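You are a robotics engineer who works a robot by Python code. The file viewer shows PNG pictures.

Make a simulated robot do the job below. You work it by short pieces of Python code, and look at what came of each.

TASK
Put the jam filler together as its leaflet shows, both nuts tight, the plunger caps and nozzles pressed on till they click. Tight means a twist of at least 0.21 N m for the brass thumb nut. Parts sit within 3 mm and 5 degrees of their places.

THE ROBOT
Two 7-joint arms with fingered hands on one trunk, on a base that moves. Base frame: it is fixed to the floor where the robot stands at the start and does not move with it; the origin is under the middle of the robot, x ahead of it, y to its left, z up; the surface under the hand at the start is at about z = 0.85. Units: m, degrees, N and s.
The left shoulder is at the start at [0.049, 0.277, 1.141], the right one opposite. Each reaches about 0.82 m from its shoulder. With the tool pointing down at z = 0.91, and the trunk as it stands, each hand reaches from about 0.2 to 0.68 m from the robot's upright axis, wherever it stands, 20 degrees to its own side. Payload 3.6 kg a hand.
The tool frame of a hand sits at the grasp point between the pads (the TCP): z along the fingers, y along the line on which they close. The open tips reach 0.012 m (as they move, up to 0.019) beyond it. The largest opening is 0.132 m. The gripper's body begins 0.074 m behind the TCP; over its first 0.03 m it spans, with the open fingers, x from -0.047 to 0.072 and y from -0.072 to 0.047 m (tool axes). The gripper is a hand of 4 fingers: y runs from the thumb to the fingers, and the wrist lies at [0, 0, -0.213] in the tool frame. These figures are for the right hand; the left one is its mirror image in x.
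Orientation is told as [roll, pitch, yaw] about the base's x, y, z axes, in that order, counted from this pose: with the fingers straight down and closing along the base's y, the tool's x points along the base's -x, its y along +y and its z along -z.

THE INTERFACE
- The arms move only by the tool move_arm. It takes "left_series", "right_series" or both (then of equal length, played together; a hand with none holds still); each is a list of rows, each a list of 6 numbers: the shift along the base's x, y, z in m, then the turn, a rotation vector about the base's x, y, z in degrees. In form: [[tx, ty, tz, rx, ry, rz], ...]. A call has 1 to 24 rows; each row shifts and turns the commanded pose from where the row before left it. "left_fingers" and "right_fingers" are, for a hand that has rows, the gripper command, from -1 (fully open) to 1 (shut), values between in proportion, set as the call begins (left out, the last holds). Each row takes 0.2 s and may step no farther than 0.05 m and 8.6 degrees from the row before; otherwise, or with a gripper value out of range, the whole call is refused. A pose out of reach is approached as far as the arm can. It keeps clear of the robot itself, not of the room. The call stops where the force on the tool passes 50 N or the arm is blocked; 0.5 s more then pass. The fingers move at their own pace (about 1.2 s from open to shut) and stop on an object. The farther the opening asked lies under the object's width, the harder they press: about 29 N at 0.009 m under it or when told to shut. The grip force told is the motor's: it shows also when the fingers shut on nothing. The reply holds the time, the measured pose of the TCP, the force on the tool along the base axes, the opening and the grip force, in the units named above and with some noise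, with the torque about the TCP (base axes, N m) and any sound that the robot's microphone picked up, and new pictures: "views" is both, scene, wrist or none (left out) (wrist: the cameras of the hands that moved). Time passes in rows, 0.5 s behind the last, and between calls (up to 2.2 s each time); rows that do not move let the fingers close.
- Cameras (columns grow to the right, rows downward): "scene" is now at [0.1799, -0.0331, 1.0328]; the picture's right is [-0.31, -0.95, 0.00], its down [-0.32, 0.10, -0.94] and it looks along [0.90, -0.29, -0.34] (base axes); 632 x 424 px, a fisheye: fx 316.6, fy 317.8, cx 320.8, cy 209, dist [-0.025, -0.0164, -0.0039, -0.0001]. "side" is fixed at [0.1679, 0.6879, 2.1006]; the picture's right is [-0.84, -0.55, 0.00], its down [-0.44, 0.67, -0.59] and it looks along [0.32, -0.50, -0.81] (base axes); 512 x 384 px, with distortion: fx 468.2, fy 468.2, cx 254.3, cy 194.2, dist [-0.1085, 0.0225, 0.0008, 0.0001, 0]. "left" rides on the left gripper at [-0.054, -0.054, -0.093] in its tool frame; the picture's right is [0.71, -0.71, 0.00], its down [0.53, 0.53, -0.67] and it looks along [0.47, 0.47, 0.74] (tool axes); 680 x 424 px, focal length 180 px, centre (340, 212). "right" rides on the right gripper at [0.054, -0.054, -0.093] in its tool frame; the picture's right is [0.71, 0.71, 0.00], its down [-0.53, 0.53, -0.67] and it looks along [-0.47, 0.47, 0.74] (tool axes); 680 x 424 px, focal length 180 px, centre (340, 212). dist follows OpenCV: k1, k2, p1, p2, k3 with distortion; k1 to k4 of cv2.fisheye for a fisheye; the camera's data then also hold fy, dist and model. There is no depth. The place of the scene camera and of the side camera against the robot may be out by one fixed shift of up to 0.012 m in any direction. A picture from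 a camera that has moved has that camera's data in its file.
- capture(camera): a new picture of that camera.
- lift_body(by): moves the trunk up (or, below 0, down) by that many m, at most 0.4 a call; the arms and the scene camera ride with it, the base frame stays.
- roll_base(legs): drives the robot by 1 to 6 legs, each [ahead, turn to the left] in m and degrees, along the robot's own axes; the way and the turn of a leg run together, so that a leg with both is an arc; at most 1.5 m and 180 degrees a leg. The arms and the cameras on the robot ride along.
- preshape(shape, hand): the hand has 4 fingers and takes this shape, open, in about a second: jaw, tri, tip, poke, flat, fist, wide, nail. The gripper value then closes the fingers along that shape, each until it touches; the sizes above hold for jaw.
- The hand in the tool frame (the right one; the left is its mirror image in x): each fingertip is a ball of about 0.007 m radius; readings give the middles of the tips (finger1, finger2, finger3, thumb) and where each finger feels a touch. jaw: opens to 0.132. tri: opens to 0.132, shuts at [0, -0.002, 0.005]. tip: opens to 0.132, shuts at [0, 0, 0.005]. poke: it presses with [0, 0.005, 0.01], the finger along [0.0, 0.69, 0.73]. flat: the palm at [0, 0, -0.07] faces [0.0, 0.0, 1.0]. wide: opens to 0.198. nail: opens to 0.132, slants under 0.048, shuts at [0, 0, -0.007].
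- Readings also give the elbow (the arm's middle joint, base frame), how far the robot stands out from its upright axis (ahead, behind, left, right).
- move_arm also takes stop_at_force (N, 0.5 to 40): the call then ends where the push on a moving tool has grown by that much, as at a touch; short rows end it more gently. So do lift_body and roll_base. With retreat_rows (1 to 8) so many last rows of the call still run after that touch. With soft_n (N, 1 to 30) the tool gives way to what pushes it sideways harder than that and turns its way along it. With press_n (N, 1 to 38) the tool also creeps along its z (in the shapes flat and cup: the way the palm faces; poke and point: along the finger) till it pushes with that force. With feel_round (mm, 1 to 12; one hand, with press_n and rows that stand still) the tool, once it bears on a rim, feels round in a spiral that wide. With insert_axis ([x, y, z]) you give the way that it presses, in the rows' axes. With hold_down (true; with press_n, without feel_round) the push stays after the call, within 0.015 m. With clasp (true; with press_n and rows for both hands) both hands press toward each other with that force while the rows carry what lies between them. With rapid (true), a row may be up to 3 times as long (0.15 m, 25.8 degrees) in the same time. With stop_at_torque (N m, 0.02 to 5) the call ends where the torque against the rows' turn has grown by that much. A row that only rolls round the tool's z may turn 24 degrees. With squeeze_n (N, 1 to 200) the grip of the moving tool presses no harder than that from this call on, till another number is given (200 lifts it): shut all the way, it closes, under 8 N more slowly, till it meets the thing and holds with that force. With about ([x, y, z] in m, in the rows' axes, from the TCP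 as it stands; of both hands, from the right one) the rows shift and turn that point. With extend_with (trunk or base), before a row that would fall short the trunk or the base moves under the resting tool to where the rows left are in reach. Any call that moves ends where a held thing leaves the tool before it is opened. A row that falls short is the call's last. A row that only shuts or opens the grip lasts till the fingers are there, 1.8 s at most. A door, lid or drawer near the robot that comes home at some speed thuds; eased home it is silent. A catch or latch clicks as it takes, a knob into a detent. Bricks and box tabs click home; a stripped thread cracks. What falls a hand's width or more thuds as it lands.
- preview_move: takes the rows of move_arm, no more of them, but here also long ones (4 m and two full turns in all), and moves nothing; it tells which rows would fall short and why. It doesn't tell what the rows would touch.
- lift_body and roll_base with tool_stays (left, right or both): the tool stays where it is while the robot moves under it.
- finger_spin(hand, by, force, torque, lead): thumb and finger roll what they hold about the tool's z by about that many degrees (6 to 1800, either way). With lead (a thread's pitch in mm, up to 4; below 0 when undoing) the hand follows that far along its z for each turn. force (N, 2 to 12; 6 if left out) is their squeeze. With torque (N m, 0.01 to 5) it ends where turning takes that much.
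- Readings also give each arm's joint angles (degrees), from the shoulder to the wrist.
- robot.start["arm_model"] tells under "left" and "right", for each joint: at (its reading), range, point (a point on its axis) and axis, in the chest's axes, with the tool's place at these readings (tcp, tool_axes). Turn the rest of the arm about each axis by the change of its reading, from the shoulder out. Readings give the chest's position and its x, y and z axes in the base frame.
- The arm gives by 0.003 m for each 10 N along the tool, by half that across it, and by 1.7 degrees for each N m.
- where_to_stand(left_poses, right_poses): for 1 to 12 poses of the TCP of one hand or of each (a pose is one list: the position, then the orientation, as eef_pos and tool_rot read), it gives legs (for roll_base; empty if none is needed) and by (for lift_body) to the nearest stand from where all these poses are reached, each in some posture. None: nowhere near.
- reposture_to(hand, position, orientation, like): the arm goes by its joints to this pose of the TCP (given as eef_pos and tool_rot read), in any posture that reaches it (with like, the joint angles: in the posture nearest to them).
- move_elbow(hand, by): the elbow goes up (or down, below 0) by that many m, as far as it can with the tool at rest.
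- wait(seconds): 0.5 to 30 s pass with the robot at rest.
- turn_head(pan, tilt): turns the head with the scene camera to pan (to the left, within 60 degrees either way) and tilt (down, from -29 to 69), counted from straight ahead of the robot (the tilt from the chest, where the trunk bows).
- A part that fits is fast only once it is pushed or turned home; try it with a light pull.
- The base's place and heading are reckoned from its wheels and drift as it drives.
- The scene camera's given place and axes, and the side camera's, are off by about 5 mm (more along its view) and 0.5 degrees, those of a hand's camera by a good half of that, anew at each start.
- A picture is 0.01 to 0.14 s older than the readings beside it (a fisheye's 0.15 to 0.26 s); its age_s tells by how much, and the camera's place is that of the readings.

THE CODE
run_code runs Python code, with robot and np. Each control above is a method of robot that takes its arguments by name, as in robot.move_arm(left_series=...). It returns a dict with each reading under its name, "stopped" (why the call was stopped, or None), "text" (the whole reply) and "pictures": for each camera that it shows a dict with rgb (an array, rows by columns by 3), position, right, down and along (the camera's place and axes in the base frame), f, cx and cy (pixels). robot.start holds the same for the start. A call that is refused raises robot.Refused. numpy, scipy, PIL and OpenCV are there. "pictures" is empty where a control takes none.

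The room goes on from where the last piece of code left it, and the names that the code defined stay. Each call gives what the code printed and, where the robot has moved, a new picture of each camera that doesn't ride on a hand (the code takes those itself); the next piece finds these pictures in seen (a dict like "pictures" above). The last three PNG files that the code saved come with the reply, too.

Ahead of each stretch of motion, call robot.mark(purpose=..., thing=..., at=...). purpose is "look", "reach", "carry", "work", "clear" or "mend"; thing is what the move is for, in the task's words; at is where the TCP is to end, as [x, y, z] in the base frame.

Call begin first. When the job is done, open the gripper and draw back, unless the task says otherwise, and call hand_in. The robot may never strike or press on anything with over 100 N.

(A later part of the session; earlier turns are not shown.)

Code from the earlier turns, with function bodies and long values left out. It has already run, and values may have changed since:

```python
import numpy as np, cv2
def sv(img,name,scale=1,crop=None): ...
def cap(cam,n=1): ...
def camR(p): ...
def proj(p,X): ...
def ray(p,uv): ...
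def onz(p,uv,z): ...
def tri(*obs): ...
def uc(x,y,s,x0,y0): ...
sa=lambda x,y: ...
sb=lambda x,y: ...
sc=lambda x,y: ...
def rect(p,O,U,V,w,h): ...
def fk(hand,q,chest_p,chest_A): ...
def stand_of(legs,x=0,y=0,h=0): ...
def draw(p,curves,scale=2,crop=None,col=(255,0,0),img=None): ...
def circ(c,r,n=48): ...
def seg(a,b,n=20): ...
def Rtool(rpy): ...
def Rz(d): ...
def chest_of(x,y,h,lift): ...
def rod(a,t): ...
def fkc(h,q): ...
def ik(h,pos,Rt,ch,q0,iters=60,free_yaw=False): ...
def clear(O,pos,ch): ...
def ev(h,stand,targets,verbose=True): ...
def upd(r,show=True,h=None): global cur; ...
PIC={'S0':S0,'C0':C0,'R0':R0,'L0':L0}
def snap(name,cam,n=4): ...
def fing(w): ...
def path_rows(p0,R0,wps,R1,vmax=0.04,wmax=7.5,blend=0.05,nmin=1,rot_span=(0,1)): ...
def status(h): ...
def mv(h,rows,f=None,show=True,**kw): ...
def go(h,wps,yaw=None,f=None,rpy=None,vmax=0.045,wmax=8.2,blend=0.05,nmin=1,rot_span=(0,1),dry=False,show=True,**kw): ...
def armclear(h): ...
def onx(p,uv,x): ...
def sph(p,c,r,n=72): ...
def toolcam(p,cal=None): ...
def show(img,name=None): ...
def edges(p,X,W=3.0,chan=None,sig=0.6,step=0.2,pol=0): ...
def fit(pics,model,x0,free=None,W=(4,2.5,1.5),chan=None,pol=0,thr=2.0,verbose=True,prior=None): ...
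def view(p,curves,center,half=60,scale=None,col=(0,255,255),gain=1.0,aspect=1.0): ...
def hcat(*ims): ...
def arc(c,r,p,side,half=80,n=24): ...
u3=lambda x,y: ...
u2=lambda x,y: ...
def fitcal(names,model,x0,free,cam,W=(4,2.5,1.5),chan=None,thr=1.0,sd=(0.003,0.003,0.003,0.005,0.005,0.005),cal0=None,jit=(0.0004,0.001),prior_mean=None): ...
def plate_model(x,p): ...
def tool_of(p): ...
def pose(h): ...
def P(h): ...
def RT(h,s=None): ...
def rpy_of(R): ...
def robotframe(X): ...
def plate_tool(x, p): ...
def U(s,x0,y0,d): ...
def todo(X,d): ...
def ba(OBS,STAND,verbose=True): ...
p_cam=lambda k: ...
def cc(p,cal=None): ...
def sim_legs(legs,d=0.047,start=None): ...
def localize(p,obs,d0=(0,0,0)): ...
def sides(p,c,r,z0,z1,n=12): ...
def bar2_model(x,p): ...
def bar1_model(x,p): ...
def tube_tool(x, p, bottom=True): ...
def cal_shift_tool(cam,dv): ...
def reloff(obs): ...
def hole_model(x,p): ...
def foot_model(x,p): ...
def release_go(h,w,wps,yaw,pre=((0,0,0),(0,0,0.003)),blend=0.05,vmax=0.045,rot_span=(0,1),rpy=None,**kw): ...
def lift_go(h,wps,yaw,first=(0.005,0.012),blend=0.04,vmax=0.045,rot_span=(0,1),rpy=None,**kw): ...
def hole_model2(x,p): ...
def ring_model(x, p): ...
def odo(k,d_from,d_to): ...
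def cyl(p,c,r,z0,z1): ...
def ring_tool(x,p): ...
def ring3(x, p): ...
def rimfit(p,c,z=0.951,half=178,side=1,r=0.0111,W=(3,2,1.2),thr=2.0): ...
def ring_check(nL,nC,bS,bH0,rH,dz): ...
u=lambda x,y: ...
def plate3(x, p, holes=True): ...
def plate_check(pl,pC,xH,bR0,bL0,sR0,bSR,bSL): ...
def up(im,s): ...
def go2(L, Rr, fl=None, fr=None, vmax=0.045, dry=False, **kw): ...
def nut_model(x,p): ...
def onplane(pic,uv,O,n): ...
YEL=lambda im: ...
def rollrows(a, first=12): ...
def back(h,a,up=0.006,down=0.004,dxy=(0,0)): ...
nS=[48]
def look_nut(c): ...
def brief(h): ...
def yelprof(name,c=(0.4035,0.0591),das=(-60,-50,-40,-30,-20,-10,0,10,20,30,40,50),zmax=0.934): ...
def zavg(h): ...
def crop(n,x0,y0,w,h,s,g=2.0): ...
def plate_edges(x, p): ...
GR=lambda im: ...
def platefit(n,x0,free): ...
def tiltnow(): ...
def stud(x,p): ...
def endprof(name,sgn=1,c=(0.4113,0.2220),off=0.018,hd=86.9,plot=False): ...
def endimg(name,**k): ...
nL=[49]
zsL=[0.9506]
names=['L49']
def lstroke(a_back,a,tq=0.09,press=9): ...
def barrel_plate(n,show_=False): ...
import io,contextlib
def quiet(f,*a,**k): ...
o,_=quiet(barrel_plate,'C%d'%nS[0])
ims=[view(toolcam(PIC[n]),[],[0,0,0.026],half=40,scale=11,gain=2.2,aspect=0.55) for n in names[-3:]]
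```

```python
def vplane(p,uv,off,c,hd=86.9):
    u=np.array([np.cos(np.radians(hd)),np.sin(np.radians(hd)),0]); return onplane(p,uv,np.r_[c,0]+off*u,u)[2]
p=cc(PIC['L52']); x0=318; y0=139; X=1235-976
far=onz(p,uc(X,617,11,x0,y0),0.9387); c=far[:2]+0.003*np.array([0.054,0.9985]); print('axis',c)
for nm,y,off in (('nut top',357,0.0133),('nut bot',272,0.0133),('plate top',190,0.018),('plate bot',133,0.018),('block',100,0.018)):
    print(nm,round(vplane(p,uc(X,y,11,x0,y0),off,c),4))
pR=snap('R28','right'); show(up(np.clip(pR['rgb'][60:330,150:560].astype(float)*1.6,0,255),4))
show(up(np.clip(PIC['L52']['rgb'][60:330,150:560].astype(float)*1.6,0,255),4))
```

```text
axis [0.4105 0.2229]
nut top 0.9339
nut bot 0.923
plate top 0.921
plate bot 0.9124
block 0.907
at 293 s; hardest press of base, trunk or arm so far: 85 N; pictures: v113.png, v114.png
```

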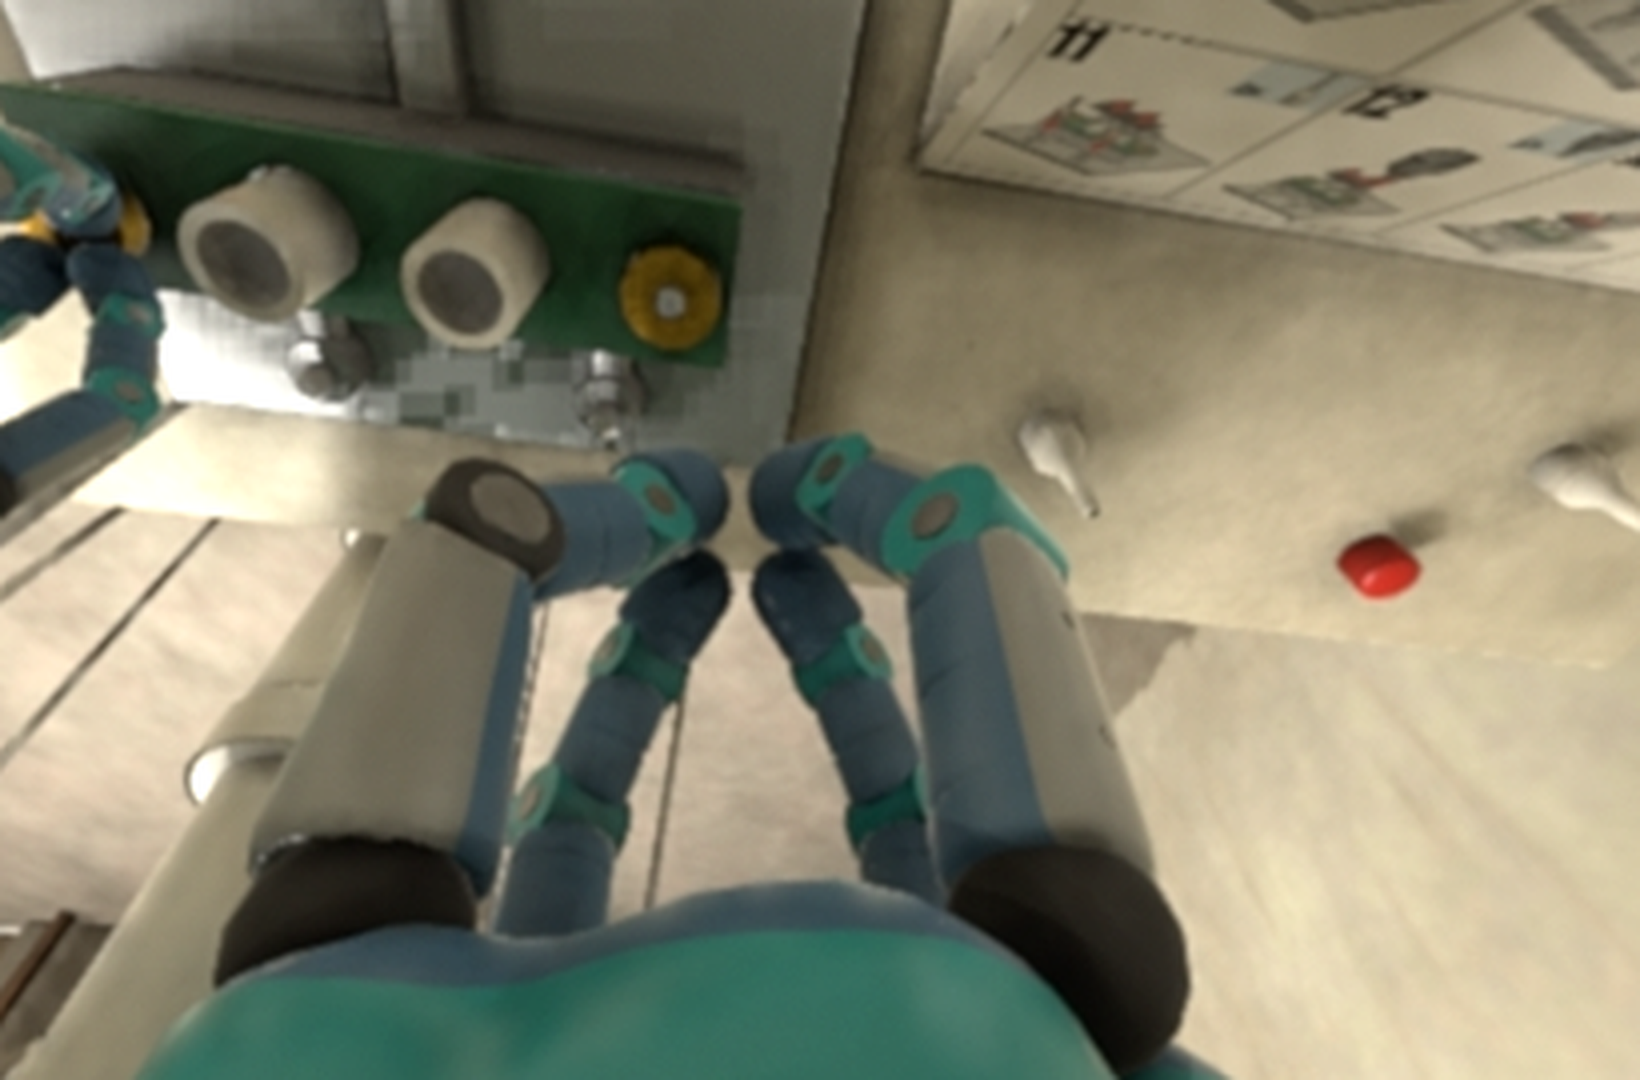

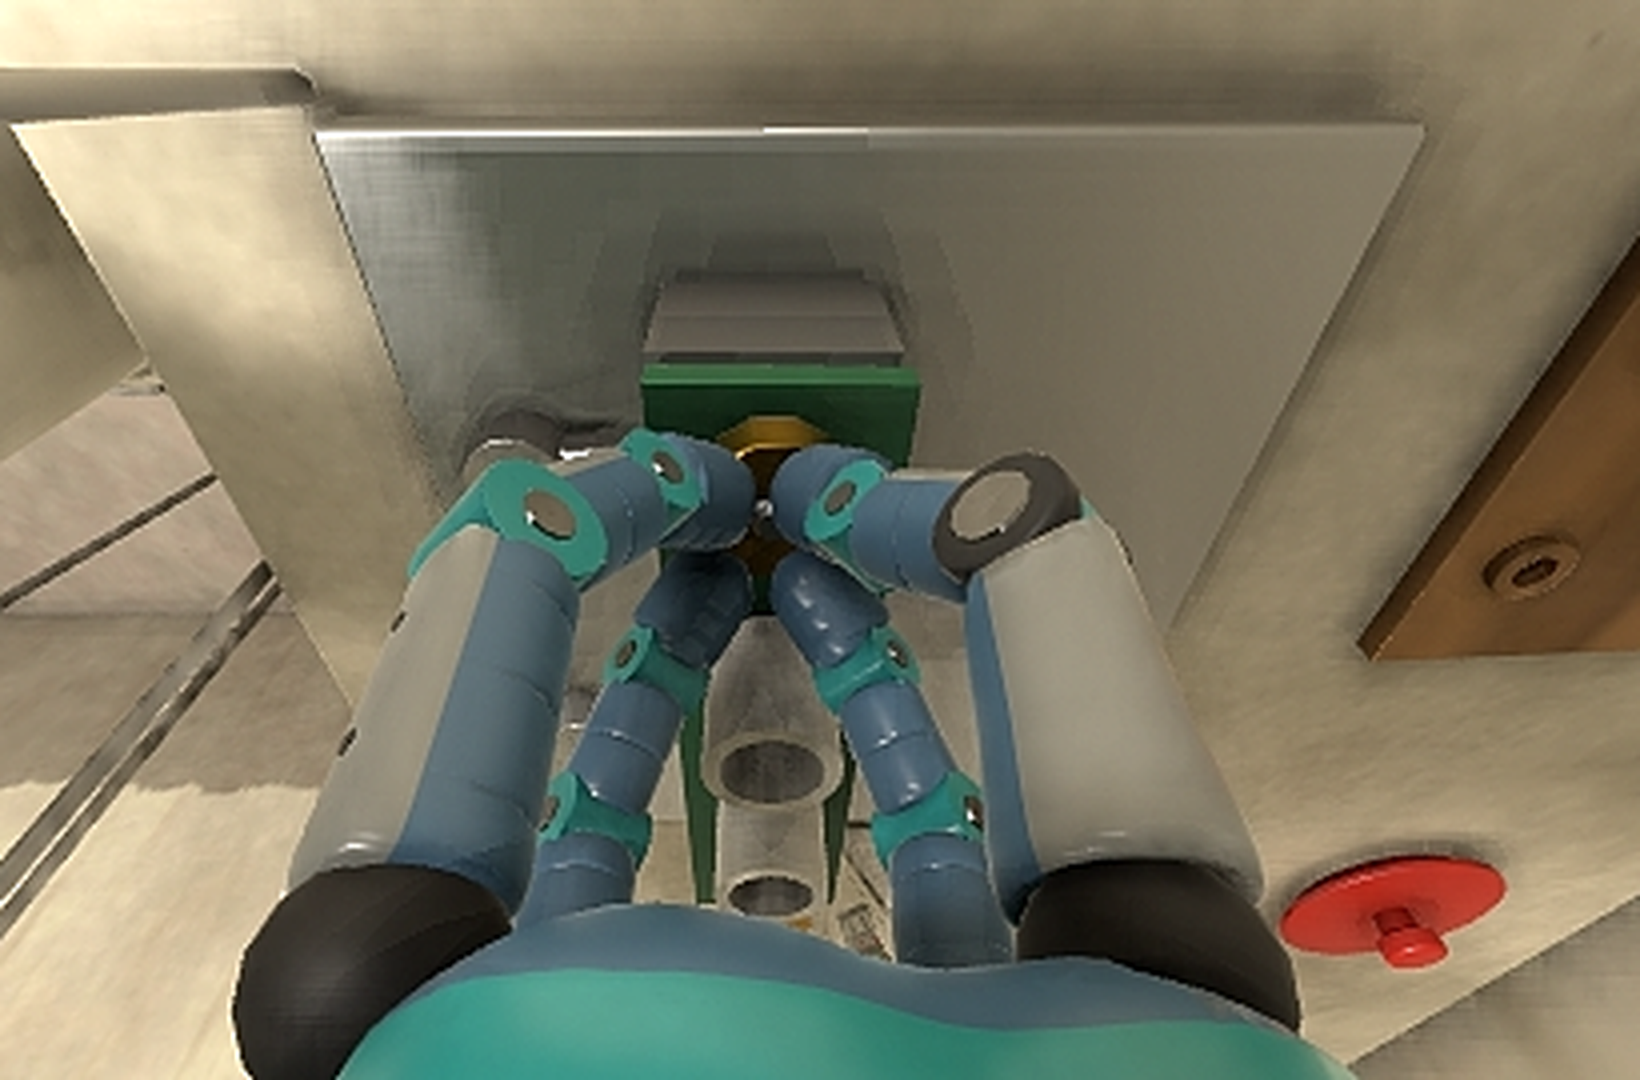

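```python
back('left',358,up=0.007,dxy=(0.001,0)); brief('left')
mv('left',rollrows(-358),press_n=9,stop_at_torque=0.08,show=False); brief('left'); zsL.append(round(zavg('left'),4))
nL[0]+=1; n='L%d'%nL[0]; snap(n,'left'); names.append(n); nS[0]+=1; snap('C%d'%nS[0],'scene'); print(zsL)
o,_=quiet(barrel_plate,'C%d'%nS[0]); print(o)
ims=[view(toolcam(PIC[n]),[],[0,0,0.026],half=40,scale=11,gain=2.2,aspect=0.55) for n in names[-3:]]
show(hcat(*ims))
```

```text
t 297.6 stop None pos [0.4108, 0.2226, 0.9474] rot [0.2, 0.3, 130.0] F [-0.1, -0.9, 0.8] M [-0.01, 0.03, 0.01] w 0.0102 elbow [0.5092, 0.4905, 1.1165] q7 153.6 touch None None
t 302.0 stop None pos [0.41, 0.2208, 0.9474] rot [0.0, 0.2, 131.6] F [-0.1, 0.6, 10.1] M [0.02, 0.0, 0.06] w 0.0093 elbow [0.5759, 0.2479, 1.399] q7 -139.2 touch [[-0.0106, -0.0003, 0.0131], [0.0002, 0.0115, 0.0125], None, [-0.0011, -0.0133, 0.0133]] None
[0.9506, np.float64(0.9504), np.float64(0.9494), np.float64(0.9481), np.float64(0.9472)]
[(np.float64(0.4085), np.float64(0.1129), np.float64(0.9168)), (np.float64(0.4112), np.float64(0.1679), np.float64(0.9186))]
view origin 318 139 scale 11
view origin 318 139 scale 11
view origin 318 139 scale 11
at 302 s; hardest press of base, trunk or arm so far: 85 N; pictures: scene, side, v115.png
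```

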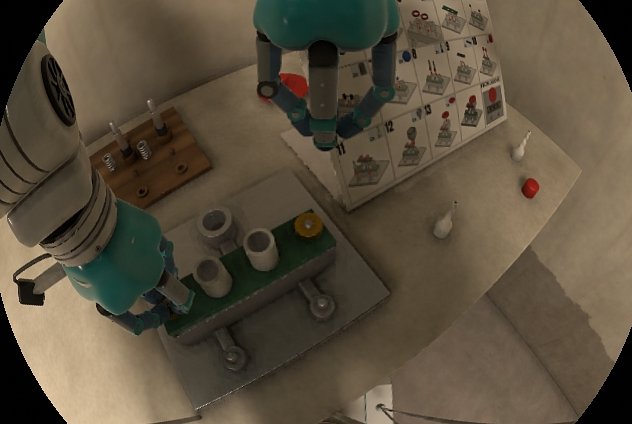

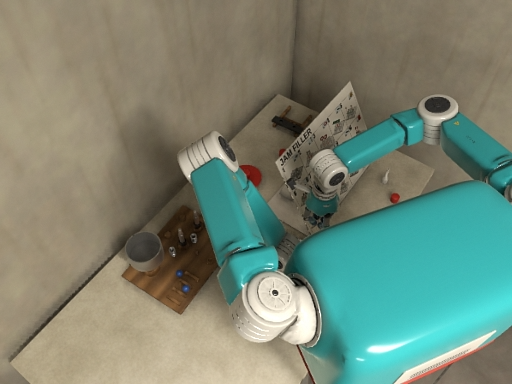

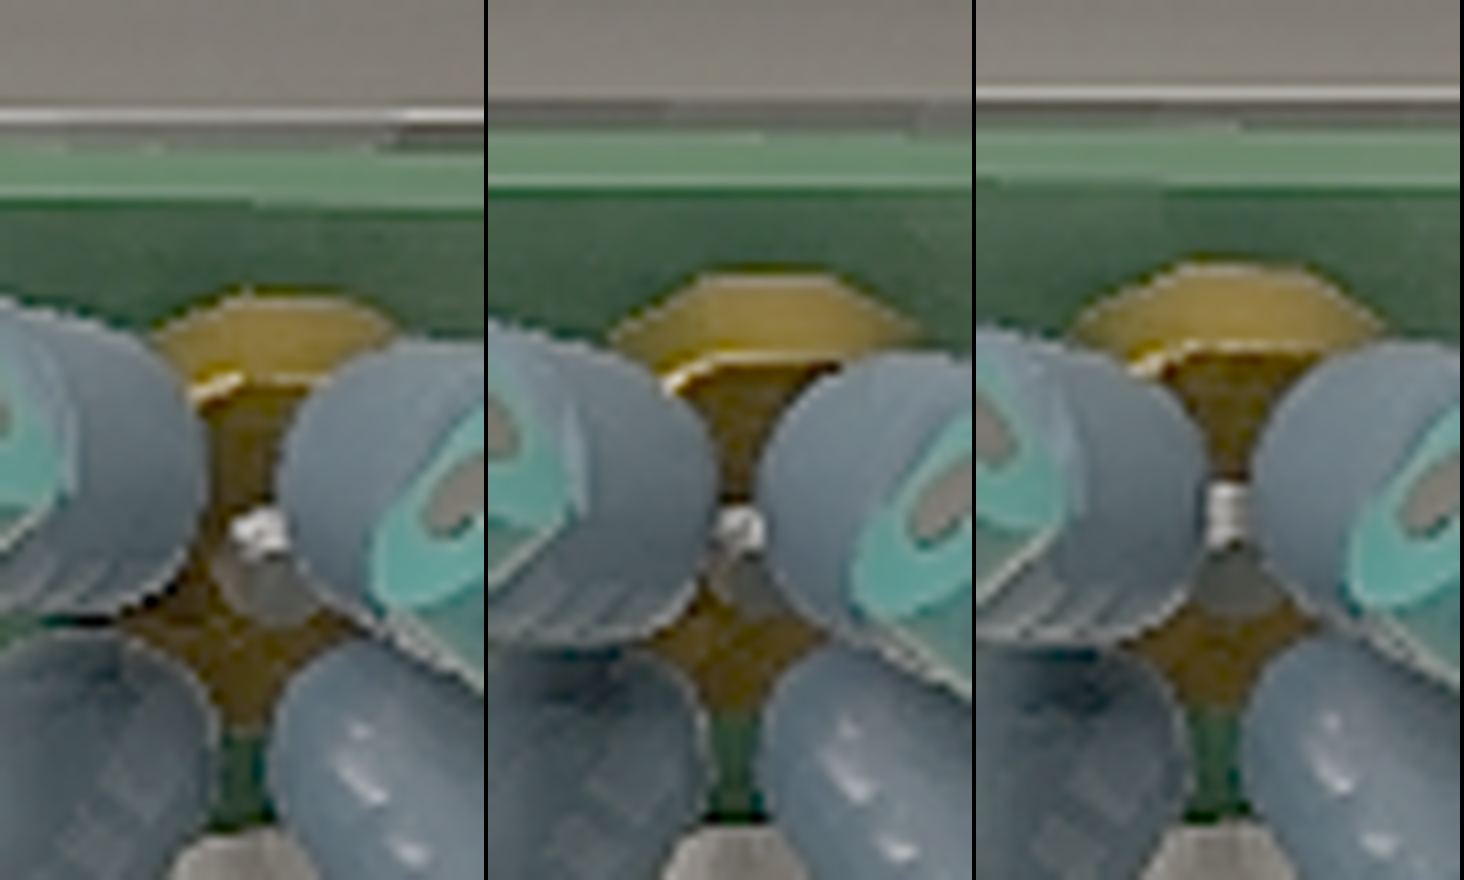

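```python
print(list(PIC.keys()))
print('table corner',tri((cc(PIC['R14']),(1113/2.5-0.3,199/2.5-0.3)),(cc(PIC['C37']),(1502/2.5-0.3,355/2.5-0.3))))
print('leaflet foot corner',tri((cc(PIC['L43']),(943/2.5-0.3,521/2.5-0.3)),(cc(PIC['C37']),(686/2.5-0.3,230/2.5-0.3))))
for n in PIC:
    if n[0]=='C' or n[0] not in 'LRS':
        print(n,np.round(PIC[n]['position'],3),end='; ')
```

```text
['S0', 'C0', 'R0', 'L0', 'C1', 'C2', 'R1', 'L1', 'S1', 'R2', 'R3', 'R4', 'R5', 'R6', 'R7', 'S2', 'L2', 'C3', 'C4', 'S3', 'C5', 'R8', 'L3', 'S4', 'R9', 'C6', 'R10', 'C7', 'C8', 'R11', 'R12', 'C9', 'R13', 'C10', 'C11', 'L4', 'L5', 'C12', 'L6', 'L7', 'L8', 'C13', 'L9', 'C14', 'L10', 'C15', 'L11', 'C16', 'L12', 'L13', 'C17', 'L14', 'C18', 'L15', 'C19', 'L16', 'C20', 'L17', 'C21', 'L18', 'L19', 'L20', 'L21', 'C22', 'L22', 'L23', 'L24', 'L25', 'C23', 'L26', 'C24', 'L27', 'C25', 'L28', 'C26', 'L29', 'L30', 'L31', 'C27', 'L32', 'C28', 'L33', 'C29', 'L34', 'C30', 'L35', 'L36', 'L37', 'C31', 'L38', 'C32', 'L39', 'C33', 'L40', 'C34', 'C35', 'L41', 'C36', 'S5', 'L42', 'R14', 'L43', 'C37', 'R15', 'C38', 'R16', 'C39', 'C40', 'R17', 'C41', 'R18', 'C42', 'R19', 'C43', 'R20', 'C44', 'R21', 'R22', 'C45', 'R23', 'C46', 'R24', 'C47', 'R25', 'C48', 'C49', 'C50', 'C51', 'C52', 'C53', 'R26', 'C54', 'C55', 'C56', 'R27', 'C57', 'L44', 'C58', 'L45', 'L46', 'C59', 'L47', 'C60', 'L48', 'C61', 'L49', 'L50', 'C62', 'L51', 'C63', 'L52', 'C64', 'R28', 'L53', 'C65']
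table corner (array([ 0.2032, -0.4953,  0.8451]), [0.0026, 0.0026])
leaflet foot corner (array([ 0.6201, -0.0321,  0.8511]), [0.0011, 0.0011])
C0 [ 0.18  -0.033  1.033]; C1 [ 0.309 -0.02   1.285]; C2 [ 0.274 -0.003  1.225]; C3 [ 0.274 -0.003  1.224]; C4 [0.15  0.114 1.224]; C5 [0.327 0.204 1.224]; C6 [0.328 0.205 1.224]; C7 [0.289 0.218 1.222]; C8 [0.291 0.217 1.223]; C9 [0.288 0.218 1.222]; C10 [0.288 0.218 1.222]; C11 [0.256 0.147 1.127]; C12 [0.257 0.147 1.123]; C13 [0.257 0.147 1.123]; C14 [0.257 0.147 1.125]; C15 [0.257 0.147 1.125]; C16 [0.256 0.147 1.125]; C17 [0.257 0.147 1.123]; C18 [0.256 0.147 1.123]; C19 [0.257 0.147 1.123]; C20 [0.257 0.147 1.123]; C21 [0.257 0.147 1.124]; C22 [0.257 0.147 1.124]; C23 [0.257 0.147 1.123]; C24 [0.257 0.147 1.123]; C25 [0.257 0.147 1.123]; C26 [0.257 0.147 1.122]; C27 [0.257 0.147 1.121]; C28 [0.257 0.147 1.121]; C29 [0.257 0.147 1.121]; C30 [0.257 0.147 1.121]; C31 [0.257 0.147 1.123]; C32 [0.257 0.147 1.123]; C33 [0.257 0.147 1.123]; C34 [0.257 0.147 1.123]; C35 [0.257 0.147 1.123]; C36 [0.257 0.147 1.123]; C37 [0.257 0.147 1.123]; C38 [0.257 0.147 1.123]; C39 [0.257 0.147 1.123]; C40 [0.257 0.147 1.123]; C41 [0.257 0.147 1.123]; C42 [0.257 0.147 1.123]; C43 [0.257 0.147 1.123]; C44 [0.257 0.147 1.122]; C45 [0.257 0.147 1.123]; C46 [0.257 0.147 1.123]; C47 [0.257 0.147 1.123]; C48 [0.257 0.147 1.123]; C49 [0.257 0.147 1.124]; C50 [0.256 0.147 1.123]; C51 [0.257 0.147 1.121]; C52 [0.256 0.147 1.121]; C53 [0.257 0.147 1.123]; C54 [0.257 0.147 1.123]; C55 [0.256 0.147 1.123]; C56 [0.257 0.147 1.123]; C57 [0.256 0.147 1.123]; C58 [0.257 0.147 1.123]; C59 [0.257 0.147 1.213]; C60 [0.257 0.148 1.213]; C61 [0.256 0.147 1.213]; C62 [0.256 0.148 1.213]; C63 [0.256 0.148 1.214]; C64 [0.256 0.147 1.213]; C65 [0.256 0.147 1.213];
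at 302 s; hardest press of base, trunk or arm so far: 85 N; pictures: none, as the robot has not moved
```

```python
a=view(cc(PIC['C0']),[],[0.61,0.05,0.858],half=22,scale=14,gain=1.3)
b=view(cc(PIC['C0']),[],[0.29,-0.45,0.858],half=22,scale=14,gain=1.3)
c=view(cc(PIC['R19']),[],[0.608,0.05,0.858],half=30,scale=10,gain=1.5)
show(hcat(a,b,c))
show(up(PIC['C0']['rgb'],2.8))
```

```text
view origin 155 207 scale 14
view origin 582 244 scale 14
view origin 102 57 scale 10
at 302 s; hardest press of base, trunk or arm so far: 85 N; pictures: v116.png, v117.png
```

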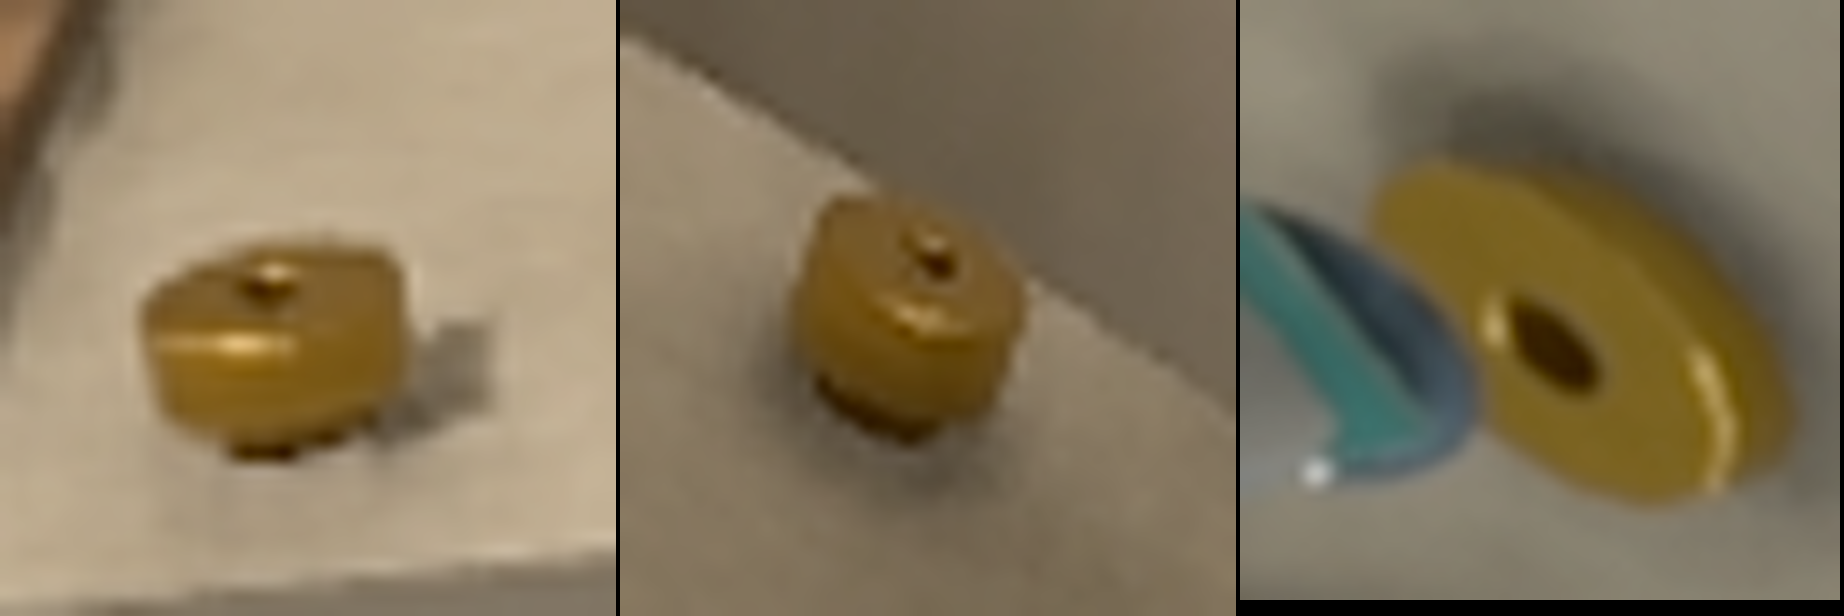

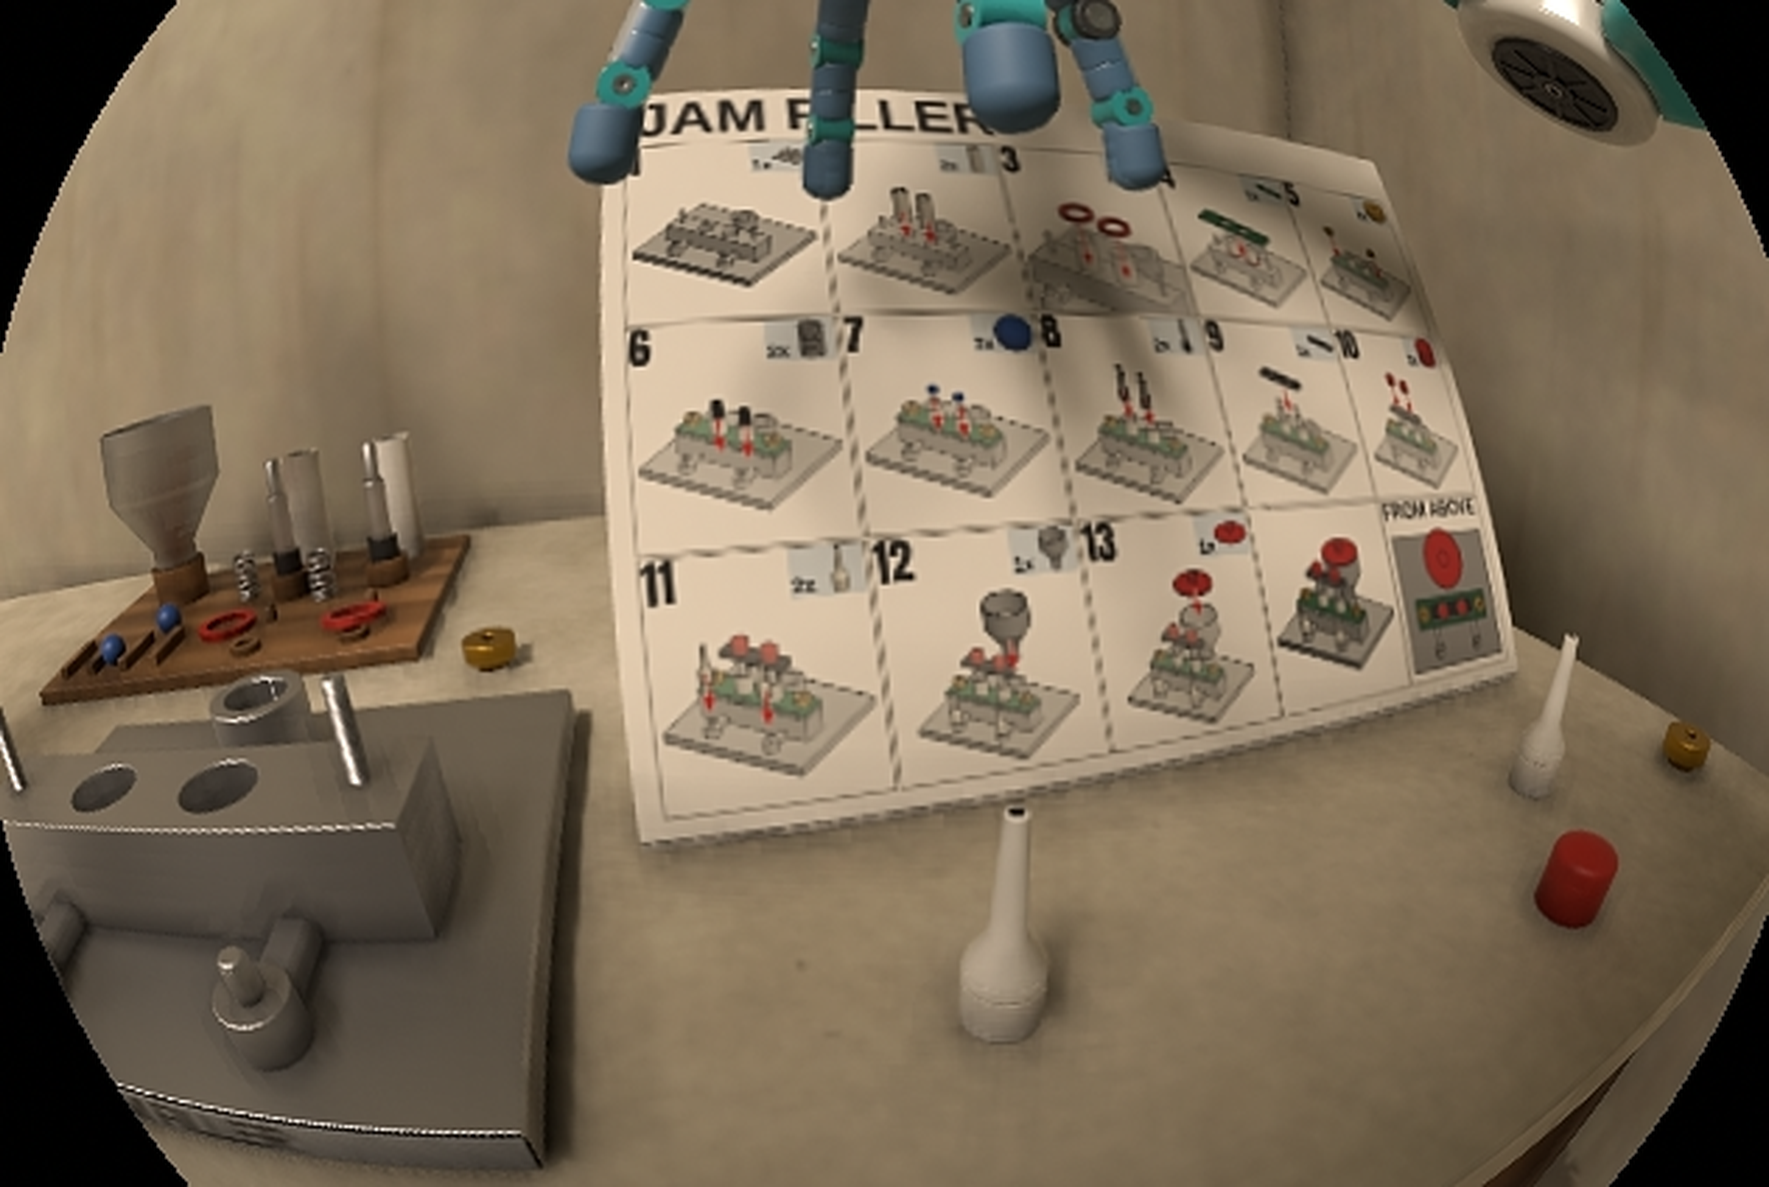

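```python
p=cc(PIC['C54']); st=PIC['C54']['state']; print(st.get('right_eef_pos'),st.get('right_tool_rot'))
c=np.array([0.4051,0.0586])
az=np.radians(77.8); u=np.array([np.cos(az),np.sin(az),0])
grid=[seg(np.r_[c,0.93]+r*u,np.r_[c,0.985]+r*u,6) for r in (0,0.01,0.02,0.03,0.039,0.05)]+[seg(np.r_[c,z],np.r_[c,z]+0.06*u,6) for z in (0.941,0.951,0.961,0.971,0.981)]
show(hcat(view(p,grid+[circ([0.408,0.1124,0.951],0.015)],[0.405,0.085,0.955],half=45,scale=10,gain=2.2),view(p,[],[0.405,0.085,0.955],half=45,scale=10,gain=2.2)))
```

```text
[0.4023, 0.0598, 0.9456] [-0.2, 0.5, 167.7]
view origin 225 113 scale 10
view origin 225 113 scale 10
at 302 s; hardest press of base, trunk or arm so far: 85 N; pictures: v118.png
```

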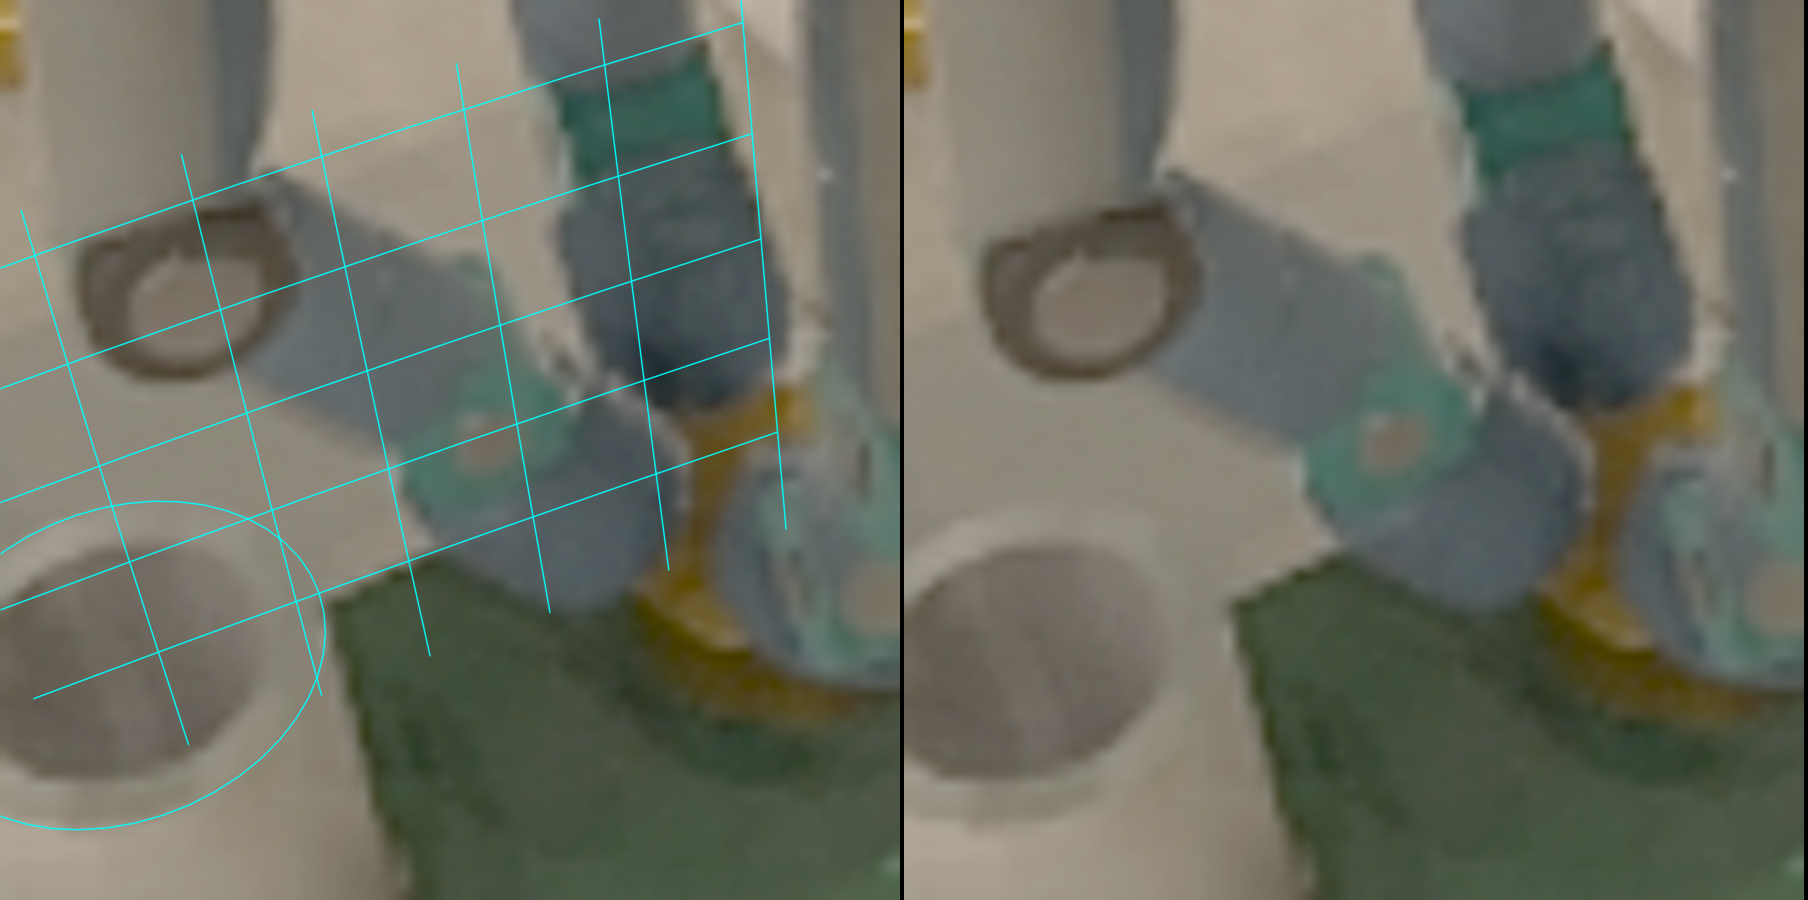

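```python
def lstroke2(dxy=(0,0),a=358,press=10,tq=0.08):
    back('left',a,up=0.007,dxy=dxy); brief('left')
    mv('left',rollrows(-a),press_n=press,stop_at_torque=tq,show=False); brief('left'); zsL.append(round(zavg('left'),4))
    nL[0]+=1; n='L%d'%nL[0]; snap(n,'left'); names.append(n); nS[0]+=1; snap('C%d'%nS[0],'scene'); print(zsL)
    o,_=quiet(barrel_plate,'C%d'%nS[0]); print(o)
    ims=[view(toolcam(PIC[n]),[],[0,0,0.026],half=40,scale=11,gain=2.2,aspect=0.55) for n in names[-3:]]
    show(hcat(*ims))
lstroke2(dxy=(0,0.0007))
```

```text
t 306.1 stop None pos [0.4118, 0.223, 0.9468] rot [0.1, 0.2, 129.9] F [0.5, 0.7, 1.6] M [0.0, 0.0, 0.0] w 0.0098 elbow [0.5067, 0.4922, 1.1132] q7 153.1 touch [[-0.0116, -0.0004, 0.0129], None, None, None] None
t 311.6 stop None pos [0.4104, 0.2208, 0.9466] rot [0.2, 0.2, 131.8] F [-1.0, -0.6, 9.7] M [-0.02, 0.01, 0.06] w 0.0097 elbow [0.5748, 0.2505, 1.3977] q7 -138.3 touch [[-0.0108, -0.0003, 0.0129], [-0.0036, 0.013, 0.0143], [0.011, -0.0003, 0.0129], [-0.0009, -0.0136, 0.013]] None
[0.9506, np.float64(0.9504), np.float64(0.9494), np.float64(0.9481), np.float64(0.9472), np.float64(0.947)]
[(np.float64(0.4086), np.float64(0.1128), np.float64(0.9167)), (np.float64(0.4112), np.float64(0.1678), np.float64(0.9187))]
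view origin 318 139 scale 11
view origin 318 139 scale 11
view origin 318 139 scale 11
at 312 s; hardest press of base, trunk or arm so far: 85 N; pictures: scene, side, v119.png
```

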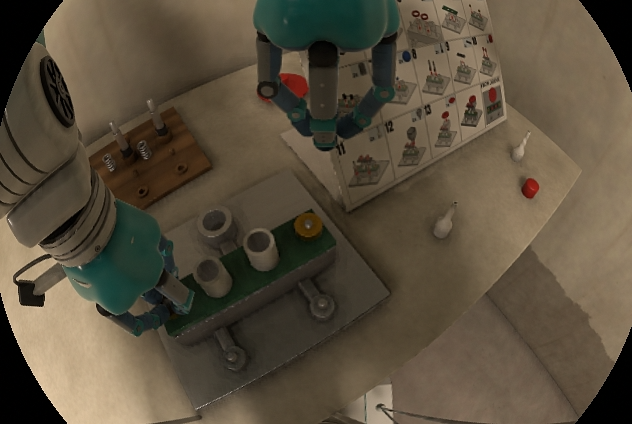

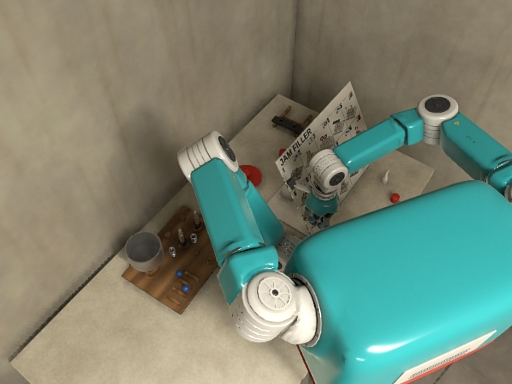

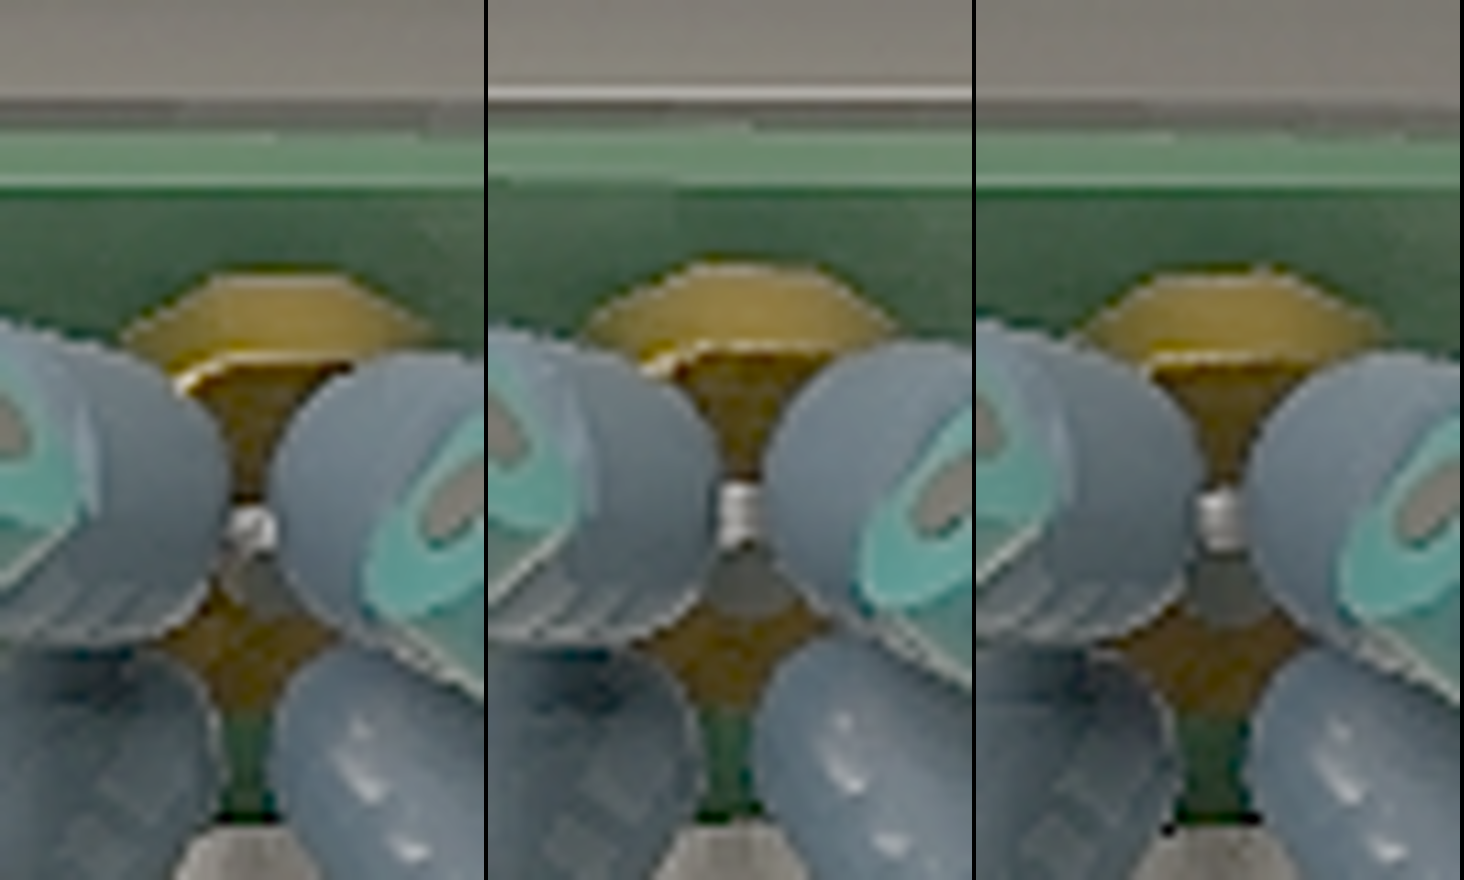

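```python
ims=[view(toolcam(PIC[n]),[],[0,0,0.022],half=36,scale=12,gain=g,aspect=0.5) for n,g in (('R24',3.5),('R26',3.5),('R27',3.5),('L54',2.5))]
show(hcat(*ims))
pR=snap('R29','right')
show(hcat(view(cc(PIC['C58']),[],[0.405,0.0586,0.93],half=24,scale=16,gain=1.8),view(cc(PIC['C66']),[],[0.405,0.0586,0.93],half=20,scale=19,gain=1.8)))
```

```text
view origin 316 146 scale 12
view origin 316 146 scale 12
view origin 316 146 scale 12
view origin 322 146 scale 12
view origin 279 141 scale 16
view origin 288 205 scale 19
at 312 s; hardest press of base, trunk or arm so far: 85 N; pictures: v120.png, v121.png
```

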